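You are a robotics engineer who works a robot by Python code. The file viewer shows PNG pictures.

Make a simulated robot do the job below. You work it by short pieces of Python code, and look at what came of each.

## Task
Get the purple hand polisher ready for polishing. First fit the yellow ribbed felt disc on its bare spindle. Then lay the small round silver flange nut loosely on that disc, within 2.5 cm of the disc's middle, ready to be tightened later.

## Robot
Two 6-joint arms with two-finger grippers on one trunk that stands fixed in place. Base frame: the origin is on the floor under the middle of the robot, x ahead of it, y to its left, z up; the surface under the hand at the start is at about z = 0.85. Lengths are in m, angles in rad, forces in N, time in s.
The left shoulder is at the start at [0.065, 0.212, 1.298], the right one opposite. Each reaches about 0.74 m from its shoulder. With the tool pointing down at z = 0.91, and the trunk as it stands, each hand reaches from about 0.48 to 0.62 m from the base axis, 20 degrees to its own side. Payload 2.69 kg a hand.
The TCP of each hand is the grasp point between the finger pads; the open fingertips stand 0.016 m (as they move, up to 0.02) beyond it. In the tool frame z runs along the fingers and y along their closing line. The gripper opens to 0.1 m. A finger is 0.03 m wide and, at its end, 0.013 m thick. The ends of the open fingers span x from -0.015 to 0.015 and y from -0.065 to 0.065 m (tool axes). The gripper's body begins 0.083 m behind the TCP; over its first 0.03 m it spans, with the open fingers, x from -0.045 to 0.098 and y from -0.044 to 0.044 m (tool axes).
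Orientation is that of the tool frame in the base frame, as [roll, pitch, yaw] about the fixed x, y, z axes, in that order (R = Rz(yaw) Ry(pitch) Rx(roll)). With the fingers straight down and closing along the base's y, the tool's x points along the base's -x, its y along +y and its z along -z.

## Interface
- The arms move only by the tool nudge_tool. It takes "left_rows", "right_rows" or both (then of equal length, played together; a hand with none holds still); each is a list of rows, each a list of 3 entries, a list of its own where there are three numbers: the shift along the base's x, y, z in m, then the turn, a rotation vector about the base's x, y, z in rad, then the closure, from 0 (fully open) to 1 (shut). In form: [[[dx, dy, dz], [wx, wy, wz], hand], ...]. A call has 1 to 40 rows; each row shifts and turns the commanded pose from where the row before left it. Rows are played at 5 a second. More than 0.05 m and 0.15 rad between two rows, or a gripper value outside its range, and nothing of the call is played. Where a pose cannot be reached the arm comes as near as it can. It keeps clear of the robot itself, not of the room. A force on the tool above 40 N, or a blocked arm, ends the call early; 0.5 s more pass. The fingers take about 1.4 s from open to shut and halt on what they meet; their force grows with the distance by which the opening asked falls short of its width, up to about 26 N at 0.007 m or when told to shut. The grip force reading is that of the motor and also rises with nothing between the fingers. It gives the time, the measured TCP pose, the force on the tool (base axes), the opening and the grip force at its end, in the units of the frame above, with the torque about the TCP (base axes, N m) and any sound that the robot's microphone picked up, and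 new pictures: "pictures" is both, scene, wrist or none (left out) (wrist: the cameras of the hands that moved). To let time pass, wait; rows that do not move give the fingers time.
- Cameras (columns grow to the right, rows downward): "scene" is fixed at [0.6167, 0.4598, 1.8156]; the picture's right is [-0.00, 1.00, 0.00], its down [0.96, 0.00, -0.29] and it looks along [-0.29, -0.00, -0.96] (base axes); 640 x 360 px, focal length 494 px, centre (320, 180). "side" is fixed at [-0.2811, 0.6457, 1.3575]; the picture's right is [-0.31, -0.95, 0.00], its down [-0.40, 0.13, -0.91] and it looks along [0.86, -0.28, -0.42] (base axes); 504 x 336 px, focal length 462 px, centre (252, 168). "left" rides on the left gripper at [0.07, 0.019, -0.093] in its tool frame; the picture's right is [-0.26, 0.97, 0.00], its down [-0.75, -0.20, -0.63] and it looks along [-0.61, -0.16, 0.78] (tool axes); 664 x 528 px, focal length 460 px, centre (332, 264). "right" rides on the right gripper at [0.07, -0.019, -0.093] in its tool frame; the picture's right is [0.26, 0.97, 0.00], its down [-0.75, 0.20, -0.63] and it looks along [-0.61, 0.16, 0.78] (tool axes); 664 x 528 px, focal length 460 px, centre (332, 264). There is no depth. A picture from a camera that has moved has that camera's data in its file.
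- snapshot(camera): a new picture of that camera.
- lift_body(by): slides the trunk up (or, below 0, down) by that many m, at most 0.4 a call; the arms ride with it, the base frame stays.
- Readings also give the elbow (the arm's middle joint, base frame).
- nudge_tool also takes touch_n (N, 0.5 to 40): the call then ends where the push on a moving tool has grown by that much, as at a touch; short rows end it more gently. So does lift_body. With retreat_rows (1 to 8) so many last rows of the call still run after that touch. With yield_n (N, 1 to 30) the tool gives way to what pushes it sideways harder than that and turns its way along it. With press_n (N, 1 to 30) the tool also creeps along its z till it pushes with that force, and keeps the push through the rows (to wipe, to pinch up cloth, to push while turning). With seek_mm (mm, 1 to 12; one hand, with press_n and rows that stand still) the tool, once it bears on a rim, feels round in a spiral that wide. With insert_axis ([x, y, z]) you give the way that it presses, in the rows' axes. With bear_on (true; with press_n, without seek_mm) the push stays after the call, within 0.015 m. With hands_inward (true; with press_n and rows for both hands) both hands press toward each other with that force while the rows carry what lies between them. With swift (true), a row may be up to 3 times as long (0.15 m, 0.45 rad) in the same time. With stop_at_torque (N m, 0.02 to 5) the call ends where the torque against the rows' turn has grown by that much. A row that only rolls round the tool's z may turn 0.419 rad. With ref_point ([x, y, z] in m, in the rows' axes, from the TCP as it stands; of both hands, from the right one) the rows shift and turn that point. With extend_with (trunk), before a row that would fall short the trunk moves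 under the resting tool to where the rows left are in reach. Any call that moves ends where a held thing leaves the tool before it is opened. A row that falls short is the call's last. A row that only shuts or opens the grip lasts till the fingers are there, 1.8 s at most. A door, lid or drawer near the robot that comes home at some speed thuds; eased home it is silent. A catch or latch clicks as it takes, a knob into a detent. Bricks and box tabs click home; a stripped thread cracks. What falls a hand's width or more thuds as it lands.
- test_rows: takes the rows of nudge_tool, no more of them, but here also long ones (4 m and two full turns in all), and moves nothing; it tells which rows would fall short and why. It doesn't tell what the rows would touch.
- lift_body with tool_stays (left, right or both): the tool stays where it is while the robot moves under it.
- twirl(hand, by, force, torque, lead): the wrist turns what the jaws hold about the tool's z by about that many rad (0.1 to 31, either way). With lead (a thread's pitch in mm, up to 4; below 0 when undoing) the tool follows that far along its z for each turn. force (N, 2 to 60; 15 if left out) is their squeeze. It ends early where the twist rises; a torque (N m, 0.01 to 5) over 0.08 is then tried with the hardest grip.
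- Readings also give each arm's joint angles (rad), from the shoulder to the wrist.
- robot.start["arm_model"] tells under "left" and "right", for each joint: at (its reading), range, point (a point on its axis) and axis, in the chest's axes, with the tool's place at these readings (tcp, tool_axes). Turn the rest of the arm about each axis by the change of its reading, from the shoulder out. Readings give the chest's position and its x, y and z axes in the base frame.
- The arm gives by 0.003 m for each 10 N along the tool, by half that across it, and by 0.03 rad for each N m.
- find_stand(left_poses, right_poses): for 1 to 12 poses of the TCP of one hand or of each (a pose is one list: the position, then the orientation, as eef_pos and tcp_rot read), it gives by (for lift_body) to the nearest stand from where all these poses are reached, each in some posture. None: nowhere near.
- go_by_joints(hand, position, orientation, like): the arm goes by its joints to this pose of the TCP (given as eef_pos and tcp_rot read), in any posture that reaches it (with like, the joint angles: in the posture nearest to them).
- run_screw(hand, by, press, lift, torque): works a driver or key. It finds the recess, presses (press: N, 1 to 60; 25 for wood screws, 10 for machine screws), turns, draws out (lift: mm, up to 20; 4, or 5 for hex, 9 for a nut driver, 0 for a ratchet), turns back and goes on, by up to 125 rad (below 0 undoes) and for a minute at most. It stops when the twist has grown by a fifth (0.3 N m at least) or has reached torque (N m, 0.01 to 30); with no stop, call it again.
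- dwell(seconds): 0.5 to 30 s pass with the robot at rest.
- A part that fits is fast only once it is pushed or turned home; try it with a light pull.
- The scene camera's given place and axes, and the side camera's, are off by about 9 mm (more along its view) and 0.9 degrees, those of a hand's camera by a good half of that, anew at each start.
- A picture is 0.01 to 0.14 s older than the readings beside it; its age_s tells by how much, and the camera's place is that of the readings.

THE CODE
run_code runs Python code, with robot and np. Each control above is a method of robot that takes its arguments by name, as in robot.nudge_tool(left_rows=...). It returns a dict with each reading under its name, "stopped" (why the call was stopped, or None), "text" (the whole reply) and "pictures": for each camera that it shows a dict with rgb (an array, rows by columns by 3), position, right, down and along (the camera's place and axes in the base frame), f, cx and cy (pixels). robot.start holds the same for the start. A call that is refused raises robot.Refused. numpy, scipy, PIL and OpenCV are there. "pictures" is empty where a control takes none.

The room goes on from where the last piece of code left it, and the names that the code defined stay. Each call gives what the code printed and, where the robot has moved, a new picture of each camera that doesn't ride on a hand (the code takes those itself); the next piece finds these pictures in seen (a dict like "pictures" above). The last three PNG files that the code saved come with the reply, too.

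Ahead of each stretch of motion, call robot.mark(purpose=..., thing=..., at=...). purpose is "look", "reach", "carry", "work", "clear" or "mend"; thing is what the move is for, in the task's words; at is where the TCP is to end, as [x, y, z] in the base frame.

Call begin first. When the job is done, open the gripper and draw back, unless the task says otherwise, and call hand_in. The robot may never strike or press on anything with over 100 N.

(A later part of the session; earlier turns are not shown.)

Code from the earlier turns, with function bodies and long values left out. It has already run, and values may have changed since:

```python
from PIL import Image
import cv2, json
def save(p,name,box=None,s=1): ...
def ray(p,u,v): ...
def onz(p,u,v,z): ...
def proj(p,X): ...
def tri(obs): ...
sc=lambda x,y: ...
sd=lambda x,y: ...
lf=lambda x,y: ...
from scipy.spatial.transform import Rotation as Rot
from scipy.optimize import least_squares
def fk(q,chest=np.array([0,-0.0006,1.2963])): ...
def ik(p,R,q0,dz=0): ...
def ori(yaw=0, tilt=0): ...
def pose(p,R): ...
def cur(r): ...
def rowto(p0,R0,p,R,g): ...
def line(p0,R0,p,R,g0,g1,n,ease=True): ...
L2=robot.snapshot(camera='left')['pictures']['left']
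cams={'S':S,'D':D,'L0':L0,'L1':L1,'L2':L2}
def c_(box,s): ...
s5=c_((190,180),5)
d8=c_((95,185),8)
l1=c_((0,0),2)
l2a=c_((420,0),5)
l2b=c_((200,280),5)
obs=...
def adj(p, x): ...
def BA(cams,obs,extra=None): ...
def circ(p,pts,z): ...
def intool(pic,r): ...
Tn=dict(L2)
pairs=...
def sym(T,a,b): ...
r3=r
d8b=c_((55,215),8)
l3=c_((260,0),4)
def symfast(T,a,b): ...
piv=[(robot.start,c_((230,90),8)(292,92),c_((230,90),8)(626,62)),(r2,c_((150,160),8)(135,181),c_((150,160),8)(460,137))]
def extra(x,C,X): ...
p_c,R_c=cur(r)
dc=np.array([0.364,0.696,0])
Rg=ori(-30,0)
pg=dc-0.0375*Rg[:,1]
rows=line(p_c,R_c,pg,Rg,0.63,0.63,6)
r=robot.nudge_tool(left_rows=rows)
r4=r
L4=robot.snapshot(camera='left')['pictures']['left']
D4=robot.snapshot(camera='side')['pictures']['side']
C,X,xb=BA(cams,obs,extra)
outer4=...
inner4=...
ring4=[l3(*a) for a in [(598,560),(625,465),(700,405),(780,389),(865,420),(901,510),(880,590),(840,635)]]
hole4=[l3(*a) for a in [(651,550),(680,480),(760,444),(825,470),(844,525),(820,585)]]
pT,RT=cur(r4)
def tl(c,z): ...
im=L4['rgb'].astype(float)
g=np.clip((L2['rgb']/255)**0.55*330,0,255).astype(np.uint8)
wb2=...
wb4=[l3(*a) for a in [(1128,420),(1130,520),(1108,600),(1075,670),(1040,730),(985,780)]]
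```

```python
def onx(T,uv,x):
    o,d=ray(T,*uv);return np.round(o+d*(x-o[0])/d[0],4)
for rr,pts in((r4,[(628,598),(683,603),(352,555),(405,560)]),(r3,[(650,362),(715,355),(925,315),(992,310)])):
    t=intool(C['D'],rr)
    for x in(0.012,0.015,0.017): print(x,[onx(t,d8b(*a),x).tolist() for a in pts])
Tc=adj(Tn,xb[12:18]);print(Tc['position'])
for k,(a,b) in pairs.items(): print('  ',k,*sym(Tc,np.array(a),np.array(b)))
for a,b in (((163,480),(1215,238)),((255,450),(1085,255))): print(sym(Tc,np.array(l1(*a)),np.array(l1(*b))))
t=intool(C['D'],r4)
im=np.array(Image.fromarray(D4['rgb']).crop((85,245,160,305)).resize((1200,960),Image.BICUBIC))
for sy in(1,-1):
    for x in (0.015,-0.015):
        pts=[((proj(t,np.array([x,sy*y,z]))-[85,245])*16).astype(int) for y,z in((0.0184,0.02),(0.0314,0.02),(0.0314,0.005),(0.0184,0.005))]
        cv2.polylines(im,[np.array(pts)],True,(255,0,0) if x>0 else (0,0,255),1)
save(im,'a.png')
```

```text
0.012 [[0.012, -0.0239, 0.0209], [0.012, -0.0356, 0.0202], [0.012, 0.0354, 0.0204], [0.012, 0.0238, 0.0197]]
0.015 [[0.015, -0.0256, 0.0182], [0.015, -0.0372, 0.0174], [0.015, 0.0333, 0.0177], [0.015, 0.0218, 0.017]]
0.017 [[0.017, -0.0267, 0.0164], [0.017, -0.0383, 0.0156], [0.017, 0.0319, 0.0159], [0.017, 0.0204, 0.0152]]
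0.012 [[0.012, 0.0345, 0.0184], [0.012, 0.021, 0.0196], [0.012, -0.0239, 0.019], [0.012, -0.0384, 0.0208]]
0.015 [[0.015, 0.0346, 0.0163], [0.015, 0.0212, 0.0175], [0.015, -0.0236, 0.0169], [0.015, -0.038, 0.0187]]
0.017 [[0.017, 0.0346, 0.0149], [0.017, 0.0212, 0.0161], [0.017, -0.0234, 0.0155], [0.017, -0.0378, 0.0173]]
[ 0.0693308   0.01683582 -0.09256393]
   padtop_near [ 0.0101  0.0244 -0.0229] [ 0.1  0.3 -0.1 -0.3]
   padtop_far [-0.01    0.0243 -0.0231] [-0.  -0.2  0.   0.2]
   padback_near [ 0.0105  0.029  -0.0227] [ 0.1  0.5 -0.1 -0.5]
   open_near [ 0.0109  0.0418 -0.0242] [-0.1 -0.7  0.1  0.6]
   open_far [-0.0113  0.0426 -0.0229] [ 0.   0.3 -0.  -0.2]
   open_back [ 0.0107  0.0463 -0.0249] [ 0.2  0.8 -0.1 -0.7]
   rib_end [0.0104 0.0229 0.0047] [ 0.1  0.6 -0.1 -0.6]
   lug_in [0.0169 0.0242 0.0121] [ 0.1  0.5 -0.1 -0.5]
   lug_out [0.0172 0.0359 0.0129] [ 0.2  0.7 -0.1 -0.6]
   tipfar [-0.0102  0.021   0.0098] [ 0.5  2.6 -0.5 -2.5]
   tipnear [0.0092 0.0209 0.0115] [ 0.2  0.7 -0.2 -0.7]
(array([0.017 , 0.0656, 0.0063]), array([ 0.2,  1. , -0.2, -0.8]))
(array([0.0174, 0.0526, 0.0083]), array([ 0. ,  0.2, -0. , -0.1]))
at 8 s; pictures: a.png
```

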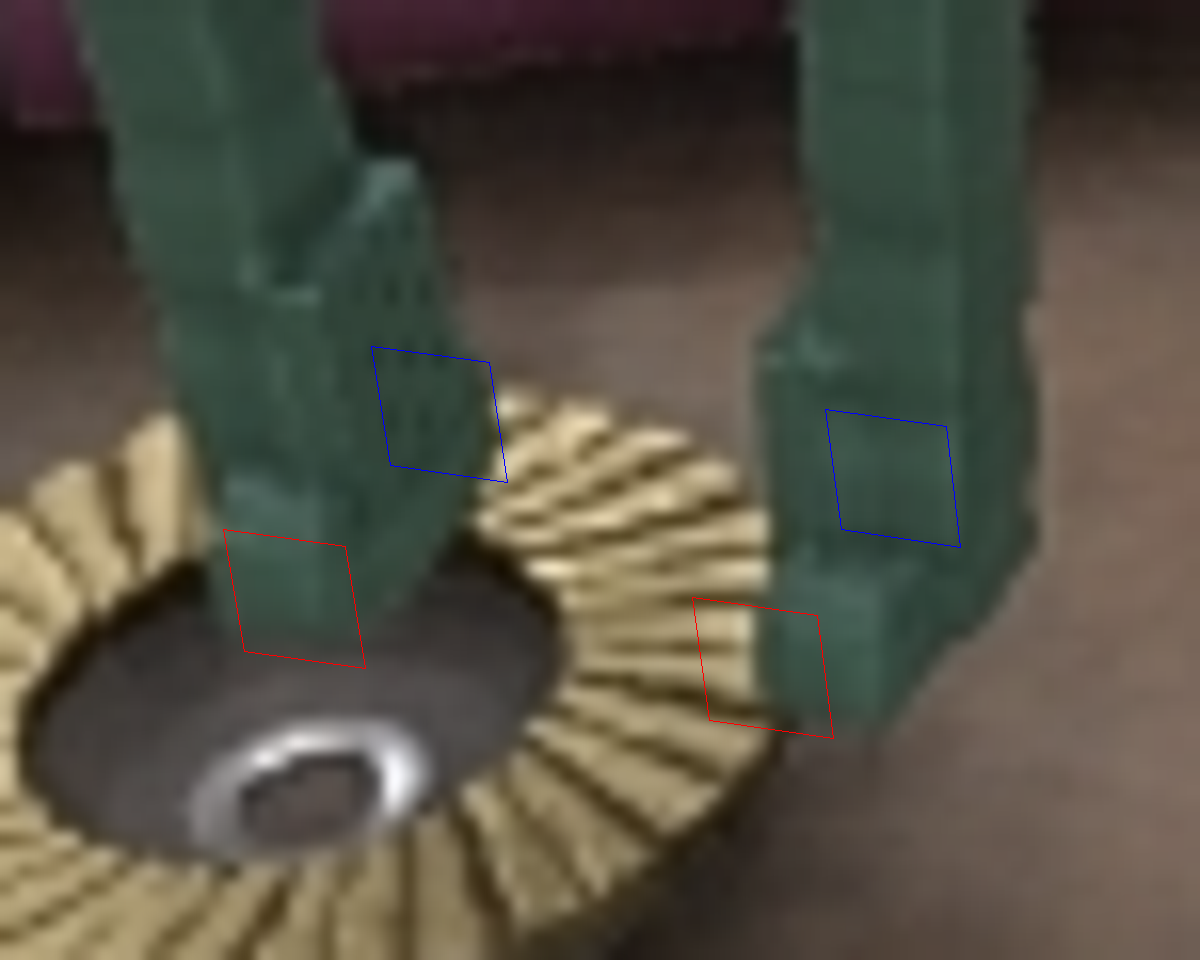

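```python
def brief(r):
    print({k:(np.round(r[k],4).tolist() if not isinstance(r[k],(str,type(None))) else r[k]) for k in ('t','stopped','left_eef_pos','left_tcp_rot','left_wrist_force','left_torque','left_width','left_finger_force','left_joint angles')})
    for l in r['text'].split('\n'):
        if not l.startswith(('t:','left_','right_','chest','left joints')): print(l)
r=robot.lift_body(by=-0.0245,touch_n=4)
brief(r)
L5=robot.snapshot(camera='left')['pictures']['left'];r5=r
save(L5,'b.png',None,2)
if r['stopped'] is None and abs(r['left_eef_pos'][2]-0.8786)<0.002:
    r=robot.nudge_tool(left_rows=[[[0,0,0],[0,0,0],0.72],[[0,0,0],[0,0,0],0.9],[[0,0,0],[0,0,0],0.9]])
    brief(r)
    L6=robot.snapshot(camera='left')['pictures']['left'];r6=r
    save(L6,'a.png',None,2)
D6=robot.snapshot(camera='side')['pictures']['side']
save(D6,'c.png',(55,215,215,330),8)
```

```text
{'t': 9.8, 'stopped': None, 'left_eef_pos': [0.3471, 0.6626, 0.8793], 'left_tcp_rot': [-3.139, -0.003, 2.617], 'left_wrist_force': [0.5, 0.1, 0.1], 'left_torque': [-0.03, 0.04, -0.03], 'left_width': 0.0368, 'left_finger_force': 0.1, 'left_joint angles': [0.539, 1.141, 0.0, 0.684, 0.942, -1.63, -1.152]}
trunk travel left (down, up): [-0.721, 0.219]
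{'t': 11.1, 'stopped': None, 'left_eef_pos': [0.3456, 0.6637, 0.879], 'left_tcp_rot': [-3.14, -0.002, 2.619], 'left_wrist_force': [-0.2, -0.4, 0.4], 'left_torque': [0.04, 0.01, -0.01], 'left_width': 0.0245, 'left_finger_force': 25.9, 'left_joint angles': [0.548, 1.14, 0.0, 0.67, 0.935, -1.627, -1.159]}
trunk travel left (down, up): [-0.721, 0.219]
at 11 s; pictures: scene, side, b.png, a.png, c.png
```

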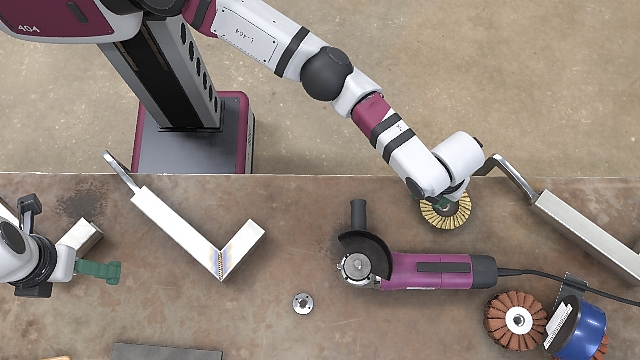

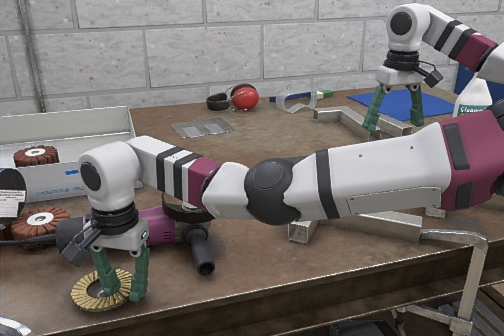

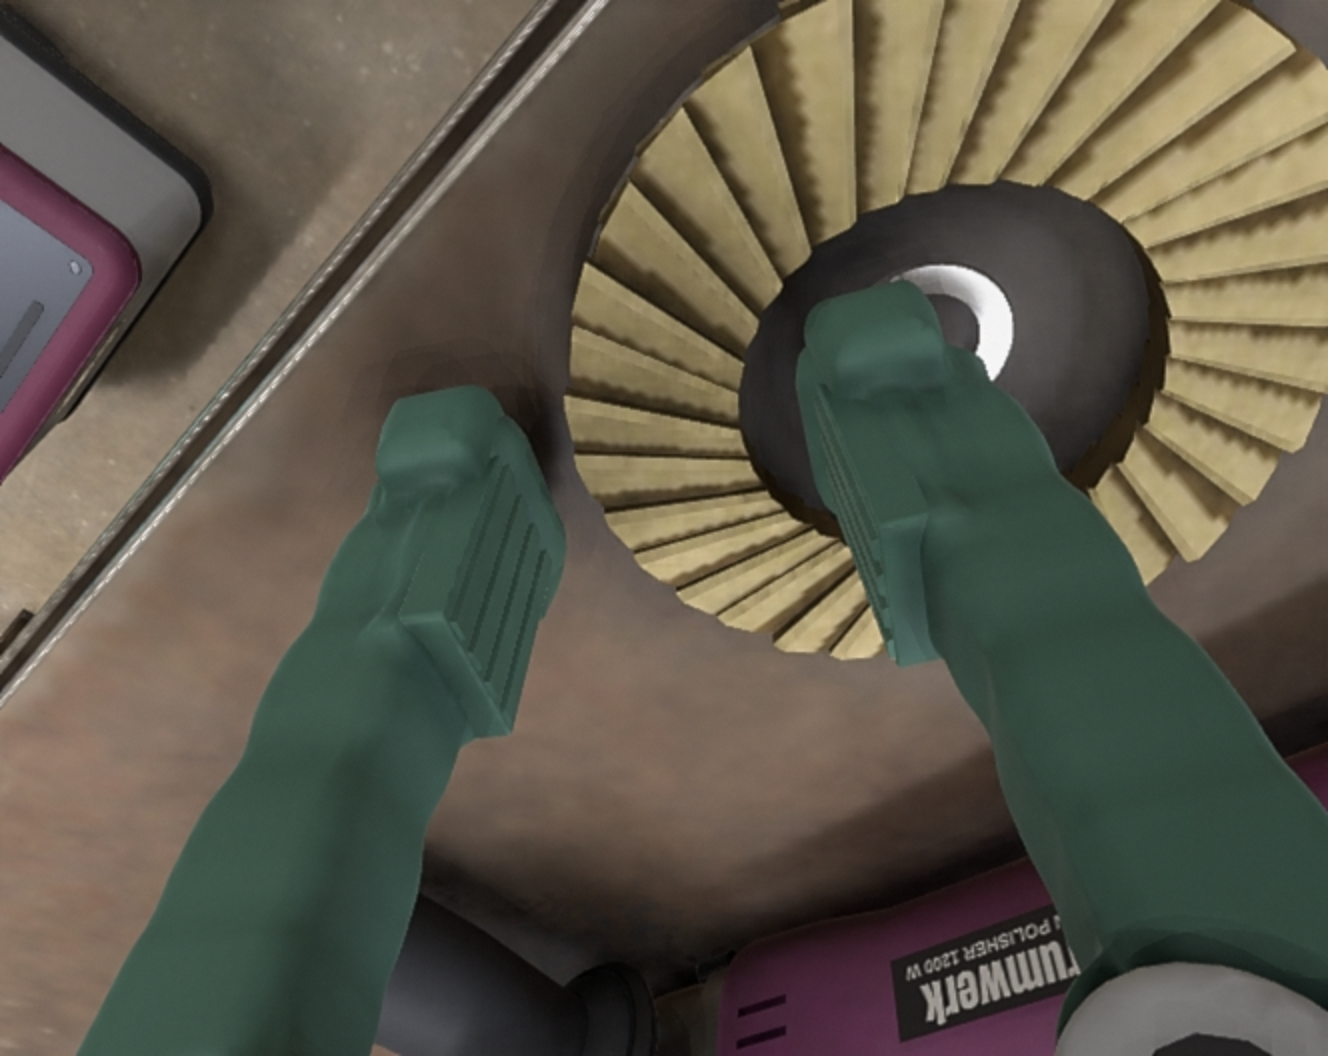

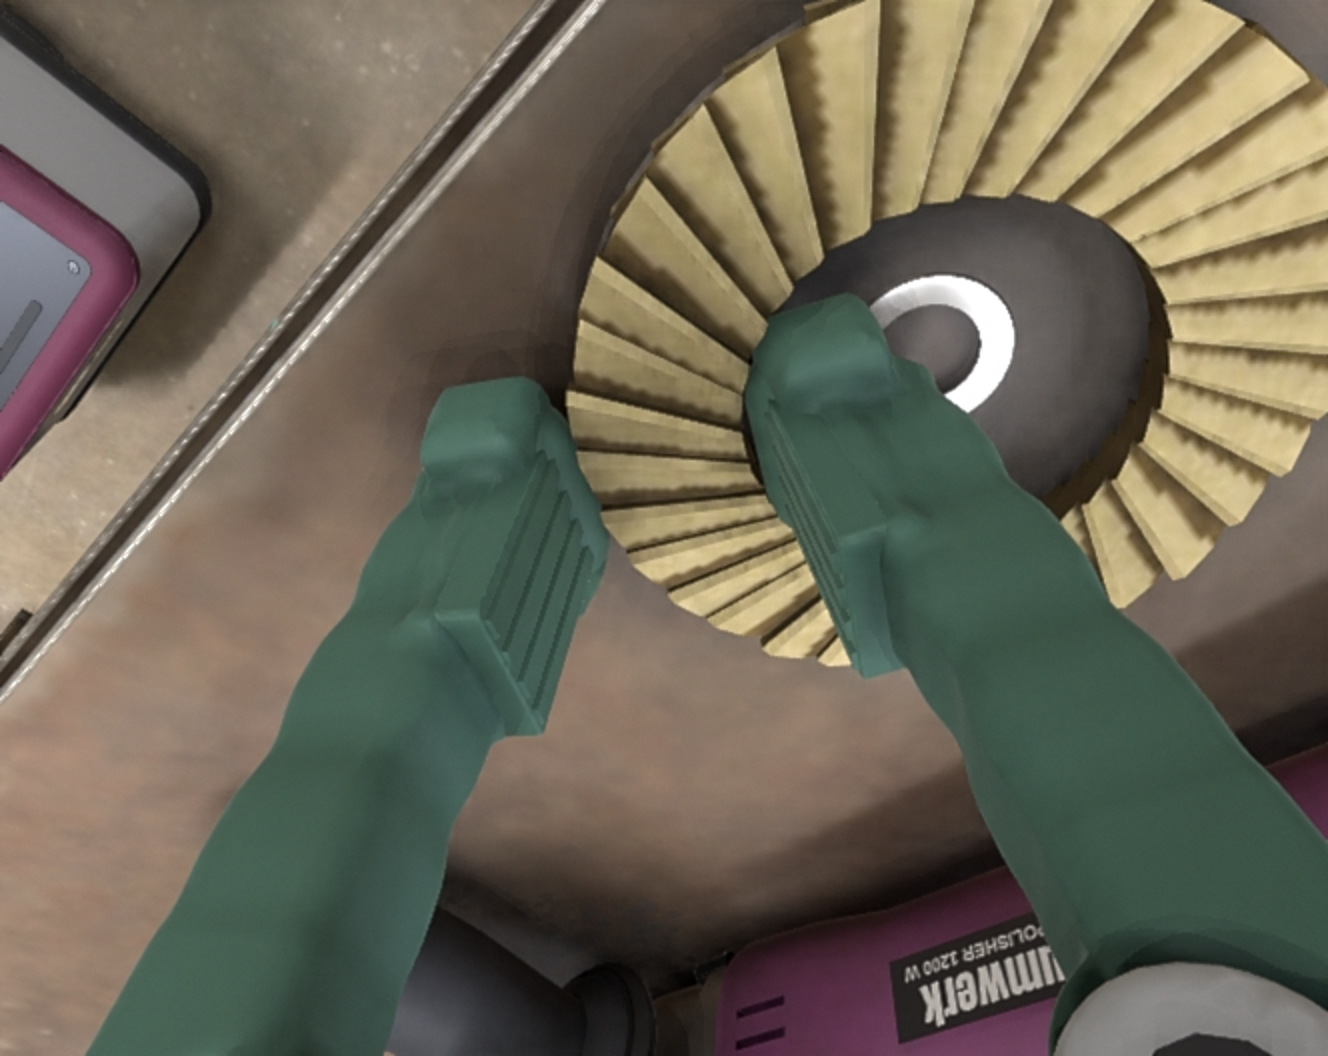

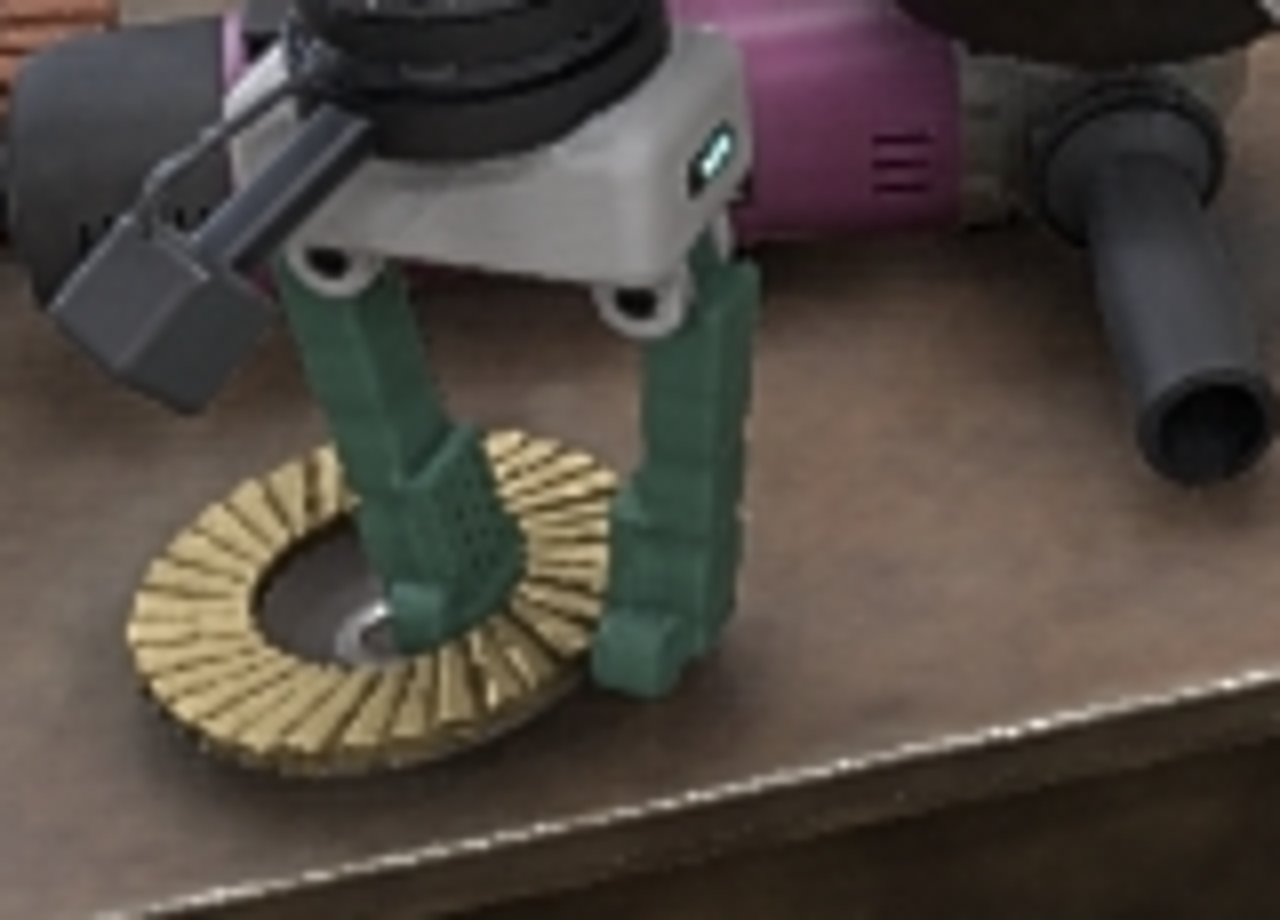

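```python
robot.mark(purpose='carry',thing='yellow ribbed felt disc',at=[0.495,0.479,0.955])
r=robot.lift_body(by=0.085)
brief(r)
L7=robot.snapshot(camera='left')['pictures']['left'];r7=r
save(L7,'a.png',None,2)
save(L7,'b.png',(270,0,664,350),4)
D7=robot.snapshot(camera='side')['pictures']['side']
save(D7,'c.png',(45,180,205,295),8)
```

```text
{'t': 12.8, 'stopped': None, 'left_eef_pos': [0.3473, 0.6624, 0.9627], 'left_tcp_rot': [-3.138, -0.001, 2.617], 'left_wrist_force': [0.4, 0.3, -0.6], 'left_torque': [-0.04, 0.01, 0.01], 'left_width': 0.0245, 'left_finger_force': 26.0, 'left_joint angles': [0.531, 1.147, 0.0, 0.703, 0.953, -1.639, -1.141]}
trunk travel left (down, up): [-0.806, 0.134]
at 13 s; pictures: scene, side, a.png, b.png, c.png
```

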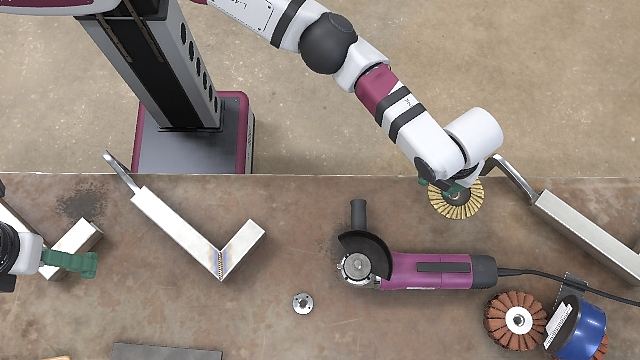

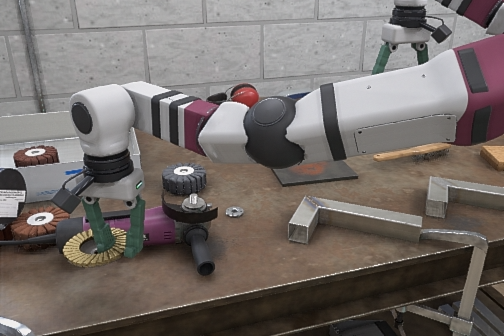

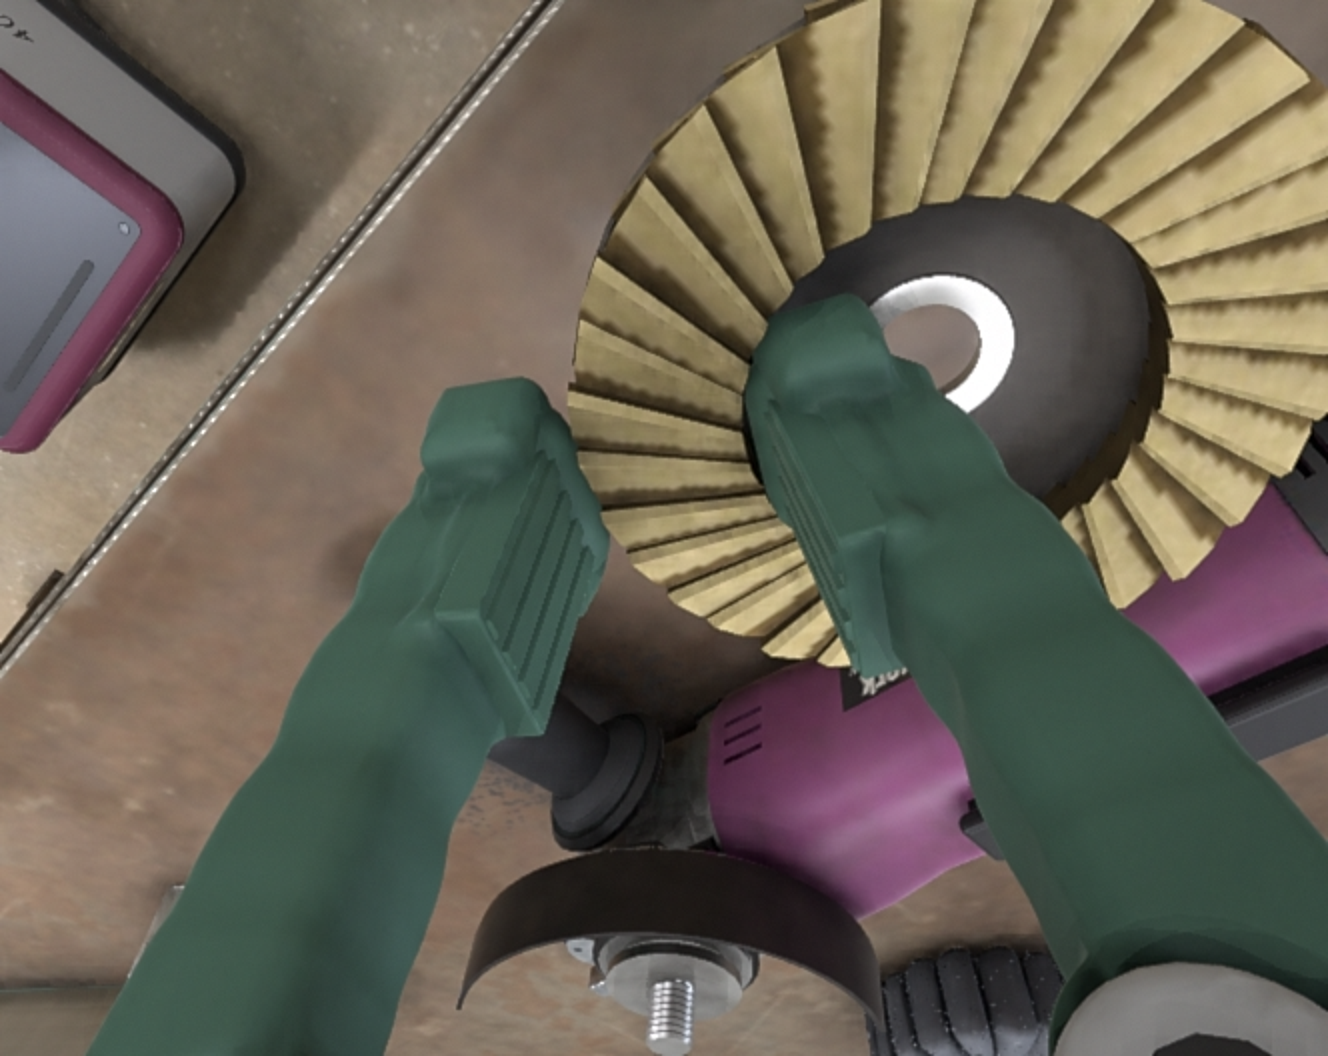

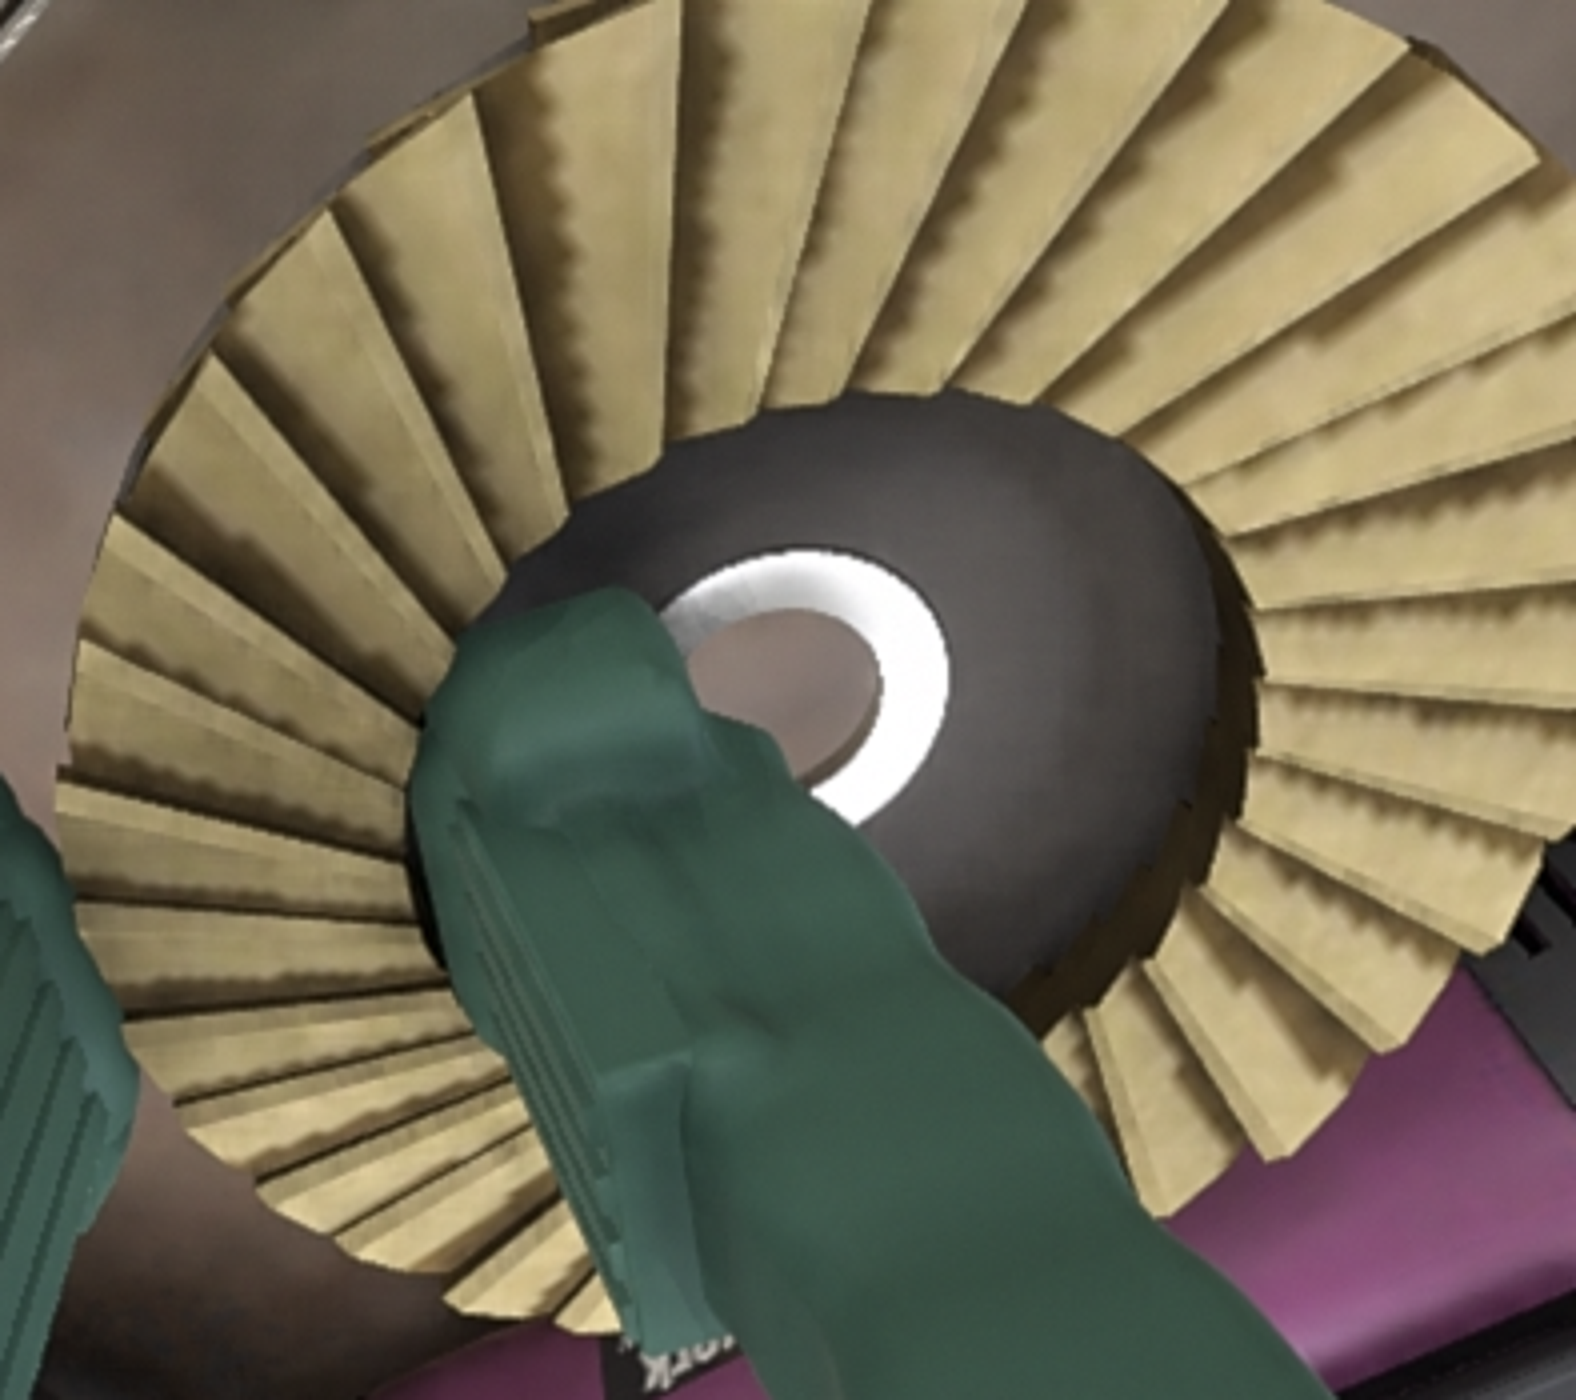

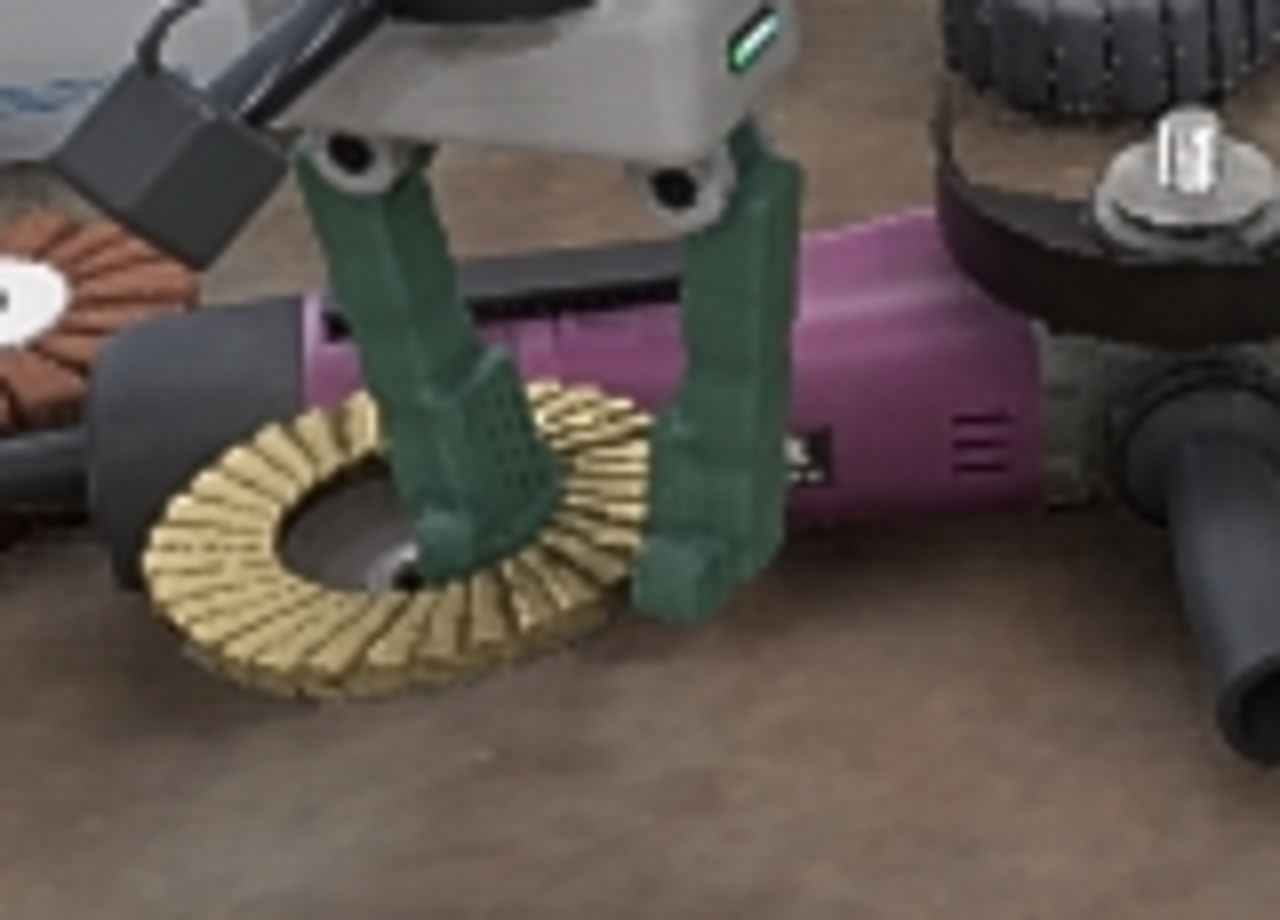

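```python
l7=c_((270,0),4)
Tc=adj(Tn,xb[12:18])
outer7=[l7(*a) for a in [(473,97),(329,210),(213,355),(115,515),(80,638),(57,785),(75,902),(122,1025),(178,1108),(257,1185),(333,1238),(445,1300),(553,1327),(1148,1215),(1267,1160),(1380,1052),(1483,953),(1553,840),(1538,158),(1410,43)]]
inner7=[l7(*a) for a in [(452,640),(506,582),(570,505),(665,442),(762,408),(848,392),(950,388),(1040,403),(1122,437),(1177,486),(1228,540),(1256,610),(1266,682),(1257,757),(1235,823),(1200,885),(1148,958),(1088,1008),(405,860),(420,920)]]
ring7=[l7(*a) for a in [(660,612),(720,568),(805,548),(880,567),(930,615),(950,680),(932,755),(895,800),(860,826)]]
hole7=[l7(*a) for a in [(688,655),(730,621),(790,607),(845,622),(882,685),(865,745),(815,790)]]
def fitdisc(T,sets,free=()):
    # sets: (pts,radius,height along axis from bore top); returns centre, tilt
    def f(x):
        n=Rot.from_rotvec([x[3],x[4],0]).apply([0,0,1.]);res=[]
        for pts,R_,h in sets:
            c=x[:3]+h*n
            for a in pts:
                o,d=ray(T,*a);P=o+d*((c-o)@n)/(d@n);res.append(np.linalg.norm(P-c)-R_)
        return np.array(res)*1e3
    s=least_squares(f,[0,0.037,0.027,0,0],x_scale=0.01);return np.round(s.x,4),round(np.std(s.fun),2)
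print('before',fitdisc(Tc,[(outer4,0.0498,-0.0135),(inner4,0.0275,-0.0135),(ring4,0.01215,0),(hole4,0.0077,0)]))
print('held',fitdisc(Tc,[(outer7,0.0498,-0.0135),(inner7,0.0275,-0.0135),(ring7,0.01215,0),(hole7,0.0077,0)]))
save(L7,'a.png',(215,400,455,528),6)
```

```text
before (array([ 0.0014,  0.0373,  0.0491,  0.008 , -0.0082]), np.float64(0.31))
held (array([-0.0013,  0.0371,  0.0254,  0.0159, -0.014 ]), np.float64(0.31))
at 13 s; pictures: a.png
```

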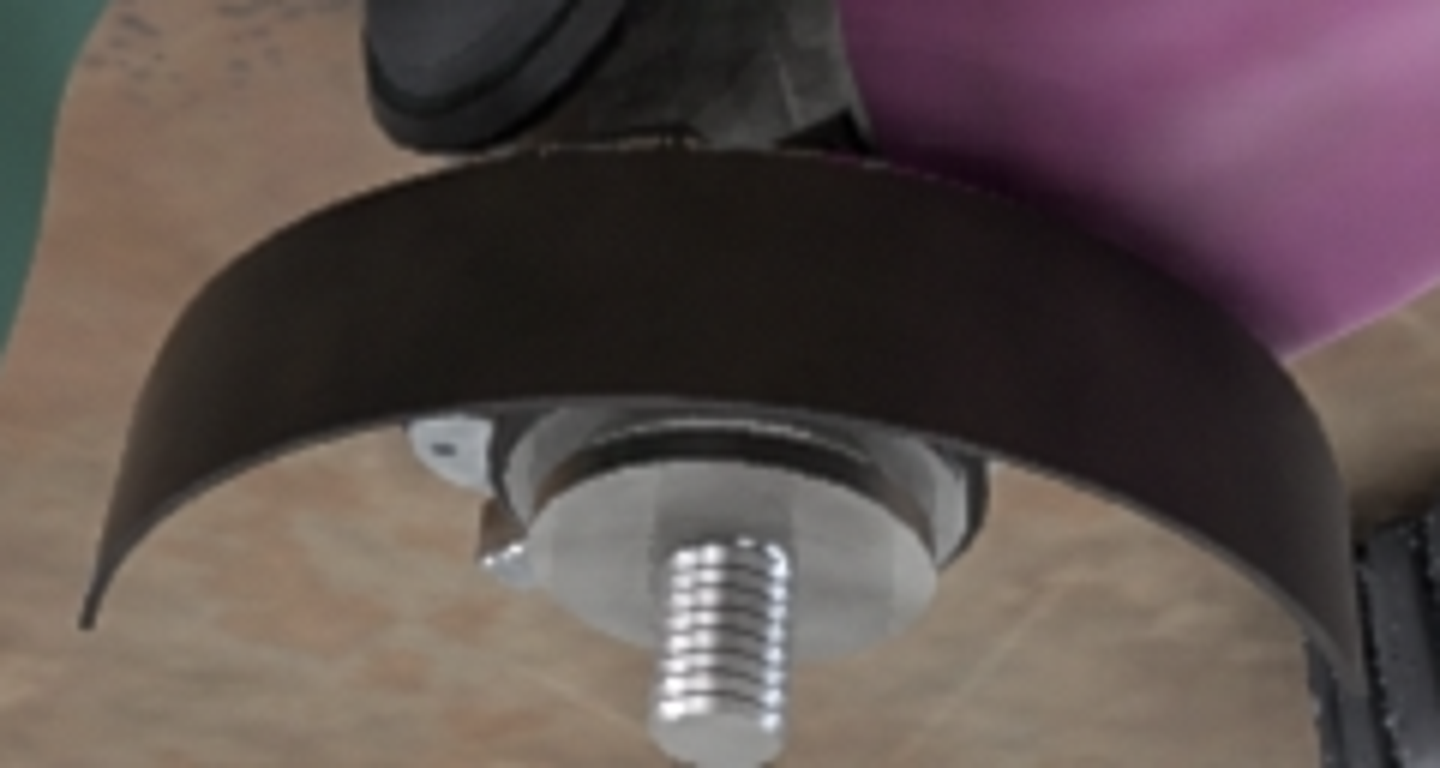

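```python
l7b=c_((215,400),6);d8c=c_((45,180),8)
cams['L7']=L7
obs['spin']['L7']=l7b(717,738);obs['flange']['L7']=l7b(731,561)
obs['v1']['L7']=l1(726,725);obs['v3']['L7']=l1(725,761)
obs['guard2']={'S':s5(740,287),'D':d8(981,178),'L7':l7b(86,628)}
piv.append((r7,d8c(350,153),d8c(673,187)))
C,X,xb=BA(cams,obs,extra)
Tc=adj(Tn,xb[12:18])
print('before',fitdisc(Tc,[(outer4,0.0498,-0.0135),(inner4,0.0275,-0.0135),(ring4,0.01215,0),(hole4,0.0077,0)]))
hd=fitdisc(Tc,[(outer7,0.0498,-0.0135),(inner7,0.0275,-0.0135),(ring7,0.01215,0),(hole7,0.0077,0)]);print('held',hd)
fl2=[l2b(*a) for a in [(476,605),(510,530),(590,487),(690,474),(800,502),(875,560),(899,630),(870,690),(790,738),(590,728),(510,675)]]
st2=[l2b(*a) for a in [(609,768),(635,740),(680,732),(725,745),(745,772),(722,801),(675,811),(630,798)]]
print(circ(C['L2'],fl2,X['flange'][2]),circ(C['L2'],st2,X['spin'][2]))
```

```text
nut [0.558  0.4179 0.8539] [0.0015 0.001  0.0032] {'S': [0.0, 0.2], 'D': [-0.2, 0.2], 'L0': [0.2, 0.3], 'L1': [0.2, 0.3], 'L2': [-0.6, -0.4]}
nh1 [0.5454 0.4256 0.8555] [0.0015 0.001  0.0032] {'S': [-0.0, -0.1], 'L0': [0.3, 0.3], 'L1': [-0.3, 0.0], 'L2': [0.2, -0.1]}
nh2 [0.5656 0.4298 0.8554] [0.0015 0.001  0.0032] {'S': [0.0, 0.2], 'L0': [0.2, -0.1], 'L1': [0.1, -0.3], 'L2': [-0.4, 0.2]}
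spin [0.4943 0.5161 0.9422] [0.0012 0.0007 0.0028] {'S': [0.0, 0.2], 'D': [0.2, 0.0], 'L2': [0.2, -0.6], 'L7': [-0.0, 0.7]}
flange [0.4951 0.5169 0.9251] [0.0013 0.0007 0.0029] {'S': [0.0, 0.1], 'D': [-0.0, 0.4], 'L2': [0.2, 0.6], 'L7': [-0.5, -0.3]}
hole [0.4016 0.6384 0.8527] [0.0013 0.0008 0.003 ] {'S': [-0.2, 0.0], 'D': [0.1, 0.1], 'L2': [0.2, 0.1]}
hend [0.3628 0.5249 0.8668] [0.0012 0.0007 0.003 ] {'D': [-0.2, 0.1], 'L0': [-0.0, -0.6], 'L2': [-0.1, 0.4]}
guard [0.5233 0.5708 0.945 ] [0.0014 0.0008 0.0029] {'S': [-0.1, 0.0], 'L2': [0.1, -0.0]}
t1 [0.4025 0.3157 0.8876] [0.0015 0.001  0.0031] {'S': [0.3, 0.0], 'D': [0.3, 0.1], 'L0': [0.5, 0.3], 'L1': [-0.4, -0.0]}
t2 [0.4265 0.3453 0.888 ] [0.0014 0.0009 0.003 ] {'S': [0.0, -0.2], 'D': [0.6, 0.4], 'L0': [-0.5, 0.2], 'L1': [0.9, 0.3]}
t3 [0.5211 0.2678 0.886 ] [0.0017 0.0013 0.0032] {'S': [-0.0, 0.1], 'D': [-0.3, -0.5], 'L0': [-0.4, -0.5], 'L1': [-0.0, -0.3]}
p1 [0.644  0.273  0.8572] [0.0019 0.0015 0.0035] {'S': [0.1, 0.0], 'D': [-0.3, 0.2], 'L0': [-0.4, 0.1], 'L1': [-0.2, 0.2]}
v1 [0.4659 0.5686 0.8728] [0.0012 0.0007 0.0029] {'L2': [0.0, -0.0], 'L3': [0.2, -0.1], 'D': [0.4, -0.7], 'L4': [-0.1, -0.0], 'L7': [0.0, -0.5]}
v3 [0.4652 0.5678 0.8867] [0.0012 0.0007 0.0029] {'L2': [-0.2, -0.4], 'L3': [-0.0, 0.2], 'D': [-0.1, -0.2], 'L4': [0.3, -0.2], 'L7': [-0.2, 0.3]}
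hole2 [0.3641 0.6967 0.8528] [0.0013 0.0008 0.003 ] {'S': [0.2, 0.1], 'D': [-0.1, 0.0], 'L4': [-0.2, 0.1]}
guard2 [0.4456 0.4812 0.9362] [0.0012 0.0008 0.0028] {'S': [-0.3, -0.6], 'D': [0.1, -0.2], 'L7': [0.7, -0.1]}
[[-0.0055 -0.0046  0.0043  0.0062 -0.0044  0.0004]
 [-0.0041 -0.0035 -0.0047  0.0004 -0.0008 -0.0027]
 [-0.0019  0.0005  0.0013  0.006   0.0023 -0.0014]] 26.17408007796495
before (array([ 0.0014,  0.0373,  0.0493,  0.008 , -0.0079]), np.float64(0.31))
held (array([-0.0013,  0.0371,  0.0256,  0.0158, -0.0137]), np.float64(0.31))
(array([0.4968, 0.5167]), np.float64(0.0214), np.float64(0.00103)) (array([0.4949, 0.5159]), np.float64(0.0063), np.float64(0.00018))
at 13 s; pictures: none, as the robot has not moved
```

```python
gd2=[l2b(*a) for a in [(275,345),(370,310),(480,285),(620,274),(760,282),(900,310),(1040,362),(1170,436),(1270,520),(1345,620),(1378,730),(1365,820),(1335,878)]]
gd7=[l7b(*a) for a in [(80,628),(110,552),(180,492),(280,442),(420,408),(570,395),(740,401),(900,425),(1050,468),(1180,525),(1280,595)]]
fl7=[l7b(*a) for a in [(526,535),(560,490),(630,465),(720,459),(810,472),(890,512),(937,580),(910,630),(830,658),(610,630),(550,588)]]
st7=[l7b(*a) for a in [(650,730),(675,716),(715,711),(760,722),(783,745),(760,764),(670,757)]]
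gdS=[s5(*a) for a in [(740,283),(790,259),(850,251),(910,263),(965,301),(1000,355),(1014,425),(1003,495)]]
def fitaxis(sets,verbose=True):
    def f(x):
        n=Rot.from_rotvec([x[3],x[4],0]).apply([0,0,1.]);res=[]
        par={'top':(x[5],0),'fl':(x[6],x[7]),'gd':(x[8],x[9])}
        for cam,pts,k,w in sets:
            R_,h=par[k];c=x[:3]+h*n
            for a in pts:
                o,d=ray(cam,*a);P=o+d*((c-o)@n)/(d@n)
                Q=c+(P-c)/np.linalg.norm(P-c)*R_
                res.append(w*np.sign(np.linalg.norm(P-c)-R_)*np.linalg.norm(proj(cam,Q)-a))
        return np.array(res)
    s=least_squares(f,[0.4943,0.516,0.942,0,-0.05,0.0065,0.021,-0.017,0.062,0],x_scale=0.01)
    n=Rot.from_rotvec([s.x[3],s.x[4],0]).apply([0,0,1.])
    print(np.round(s.x,4),'axis',np.round(n,3),np.std(s.fun));print(np.round(np.sqrt(np.diag(np.linalg.inv(s.jac.T@s.jac)))*np.std(s.fun),4))
    return s.x,n
xa,nS=fitaxis([(C['L2'],gd2,'gd',1),(C['L7'],gd7,'gd',1),(C['L2'],fl2,'fl',1),(C['L7'],fl7,'fl',1),(C['L2'],st2,'top',1),(C['L7'],st7,'top',1),(C['S'],gdS,'gd',1.5)])
```

```text
[ 4.950e-01  5.157e-01  9.419e-01  4.580e-02 -8.260e-02  6.100e-03
  2.040e-02 -1.670e-02  6.140e-02  3.000e-04] axis [-0.083 -0.046  0.996] 0.568615481510242
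[0.0002 0.0001 0.0001 0.0034 0.0038 0.0001 0.0001 0.0001 0.0001 0.0003]
at 13 s; pictures: none, as the robot has not moved
```

```python
from scipy.interpolate import CubicSpline
spT=xa[:3].copy()
bT=hd[0][:3].copy();ndT=Rot.from_rotvec([0.011,-0.008,0]).apply([0,0,1.])
def align(R0,v_tool,v_base):
    a=R0@v_tool;w=np.cross(a,v_base);s=np.linalg.norm(w)
    return Rot.from_rotvec(w/s*np.arcsin(s)).as_matrix()@R0
Rs=align(ori(-10,0),ndT,-nS)
def tcp_for(h): return spT+h*nS-Rs@bT
ph=tcp_for(0.008);print(ph,Rot.from_matrix(Rs).as_euler('xyz'),'seat',tcp_for(-0.014))
def bez(pts,R0,R1,g0,g1,n,rend=1.0,gspan=(0,1)):
    pts=np.array(pts,float);t=np.linspace(0,1,400);m=len(pts)-1
    from math import comb
    B=sum(comb(m,i)*((1-t)**(m-i)*t**i)[:,None]*pts[i] for i in range(m+1))
    L=np.r_[0,np.cumsum(np.linalg.norm(np.diff(B,axis=0),axis=1))];L/=L[-1]
    u=np.linspace(0,1,n+1);s=0.3*u+0.7*(3*u**2-2*u**3)
    Pp=np.array([np.interp(s,L,B[:,k]) for k in range(3)]).T
    w=Rot.from_matrix(R1@R0.T).as_rotvec();sr=np.clip(u/rend,0,1);sr=0.5*sr+0.5*(3*sr**2-2*sr**3)
    g=g0+(g1-g0)*np.clip((u-gspan[0])/(gspan[1]-gspan[0]),0,1)
    rows=[[list(map(float,Pp[i+1]-Pp[i])),list(map(float,w*(sr[i+1]-sr[i]))),float(g[i+1])] for i in range(n)]
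    return rows,Pp,[Rot.from_rotvec(w*x).as_matrix()@R0 for x in sr]
p_c,R_c=cur(r)
rows,Pp,RR=bez([p_c,[0.37,0.63,1.0],[ph[0]-0.015,ph[1]+0.02,1.005],ph],R_c,Rs,0.9,0.9,12,0.9)
for p,R in zip(Pp,RR):
    b=p+R@bT;print(np.round(p,3),'hub bottom above guard plane',round((b-spT)@nS-0.003,4),'dist',round(np.linalg.norm((b-spT)[:2]),3))
t=robot.test_rows(left_rows=rows+[[list(map(float,-0.024*nS)),[0,0,0],0.9]])['text'];print(t)
if t.startswith('every'):
    robot.mark(purpose='carry',thing='yellow ribbed felt disc',at=list(map(float,tcp_for(-0.014))))
    r=robot.nudge_tool(left_rows=rows);brief(r);r8=r
    L8=robot.snapshot(camera='left')['pictures']['left']
    S8=robot.snapshot(camera='scene')['pictures']['scene'];D8=robot.snapshot(camera='side')['pictures']['side']
    save(L8,'a.png',None,2);save(L8,'b.png',(410,110,540,230),9);save(D8,'c.png',(130,140,270,260),8)
```

```text
[0.48483866 0.47763582 0.97265631] [3.07115656 0.06545995 2.96603683] seat [0.48665424 0.47864094 0.95075441]
[0.347 0.662 0.963] hub bottom above guard plane -0.0055 dist 0.219
[0.352 0.656 0.968] hub bottom above guard plane 0.0003 dist 0.213
[0.359 0.645 0.975] hub bottom above guard plane 0.0074 dist 0.2
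[0.371 0.63  0.982] hub bottom above guard plane 0.0141 dist 0.182
[0.384 0.612 0.987] hub bottom above guard plane 0.0196 dist 0.161
[0.399 0.592 0.991] hub bottom above guard plane 0.0235 dist 0.137
[0.415 0.57  0.994] hub bottom above guard plane 0.0258 dist 0.111
[0.431 0.549 0.994] hub bottom above guard plane 0.0264 dist 0.086
[0.447 0.528 0.993] hub bottom above guard plane 0.0252 dist 0.061
[0.461 0.51  0.99 ] hub bottom above guard plane 0.0222 dist 0.039
[0.472 0.494 0.985] hub bottom above guard plane 0.0174 dist 0.02
[0.481 0.483 0.979] hub bottom above guard plane 0.0112 dist 0.007
[0.485 0.478 0.973] hub bottom above guard plane 0.005 dist 0.001
every row is in reach
{'t': 15.7, 'stopped': None, 'left_eef_pos': [0.4842, 0.4784, 0.9721], 'left_tcp_rot': [3.065, 0.066, 2.964], 'left_wrist_force': [-0.7, -0.1, -0.8], 'left_torque': [-0.01, 0.0, -0.02], 'left_width': 0.0245, 'left_finger_force': 25.7, 'left_joint angles': [0.581, 0.773, 0.0, 1.365, 0.681, -1.901, -0.173]}
trunk travel left (down, up): [-0.806, 0.134]
at 16 s; pictures: scene, side, a.png, b.png, c.png
```

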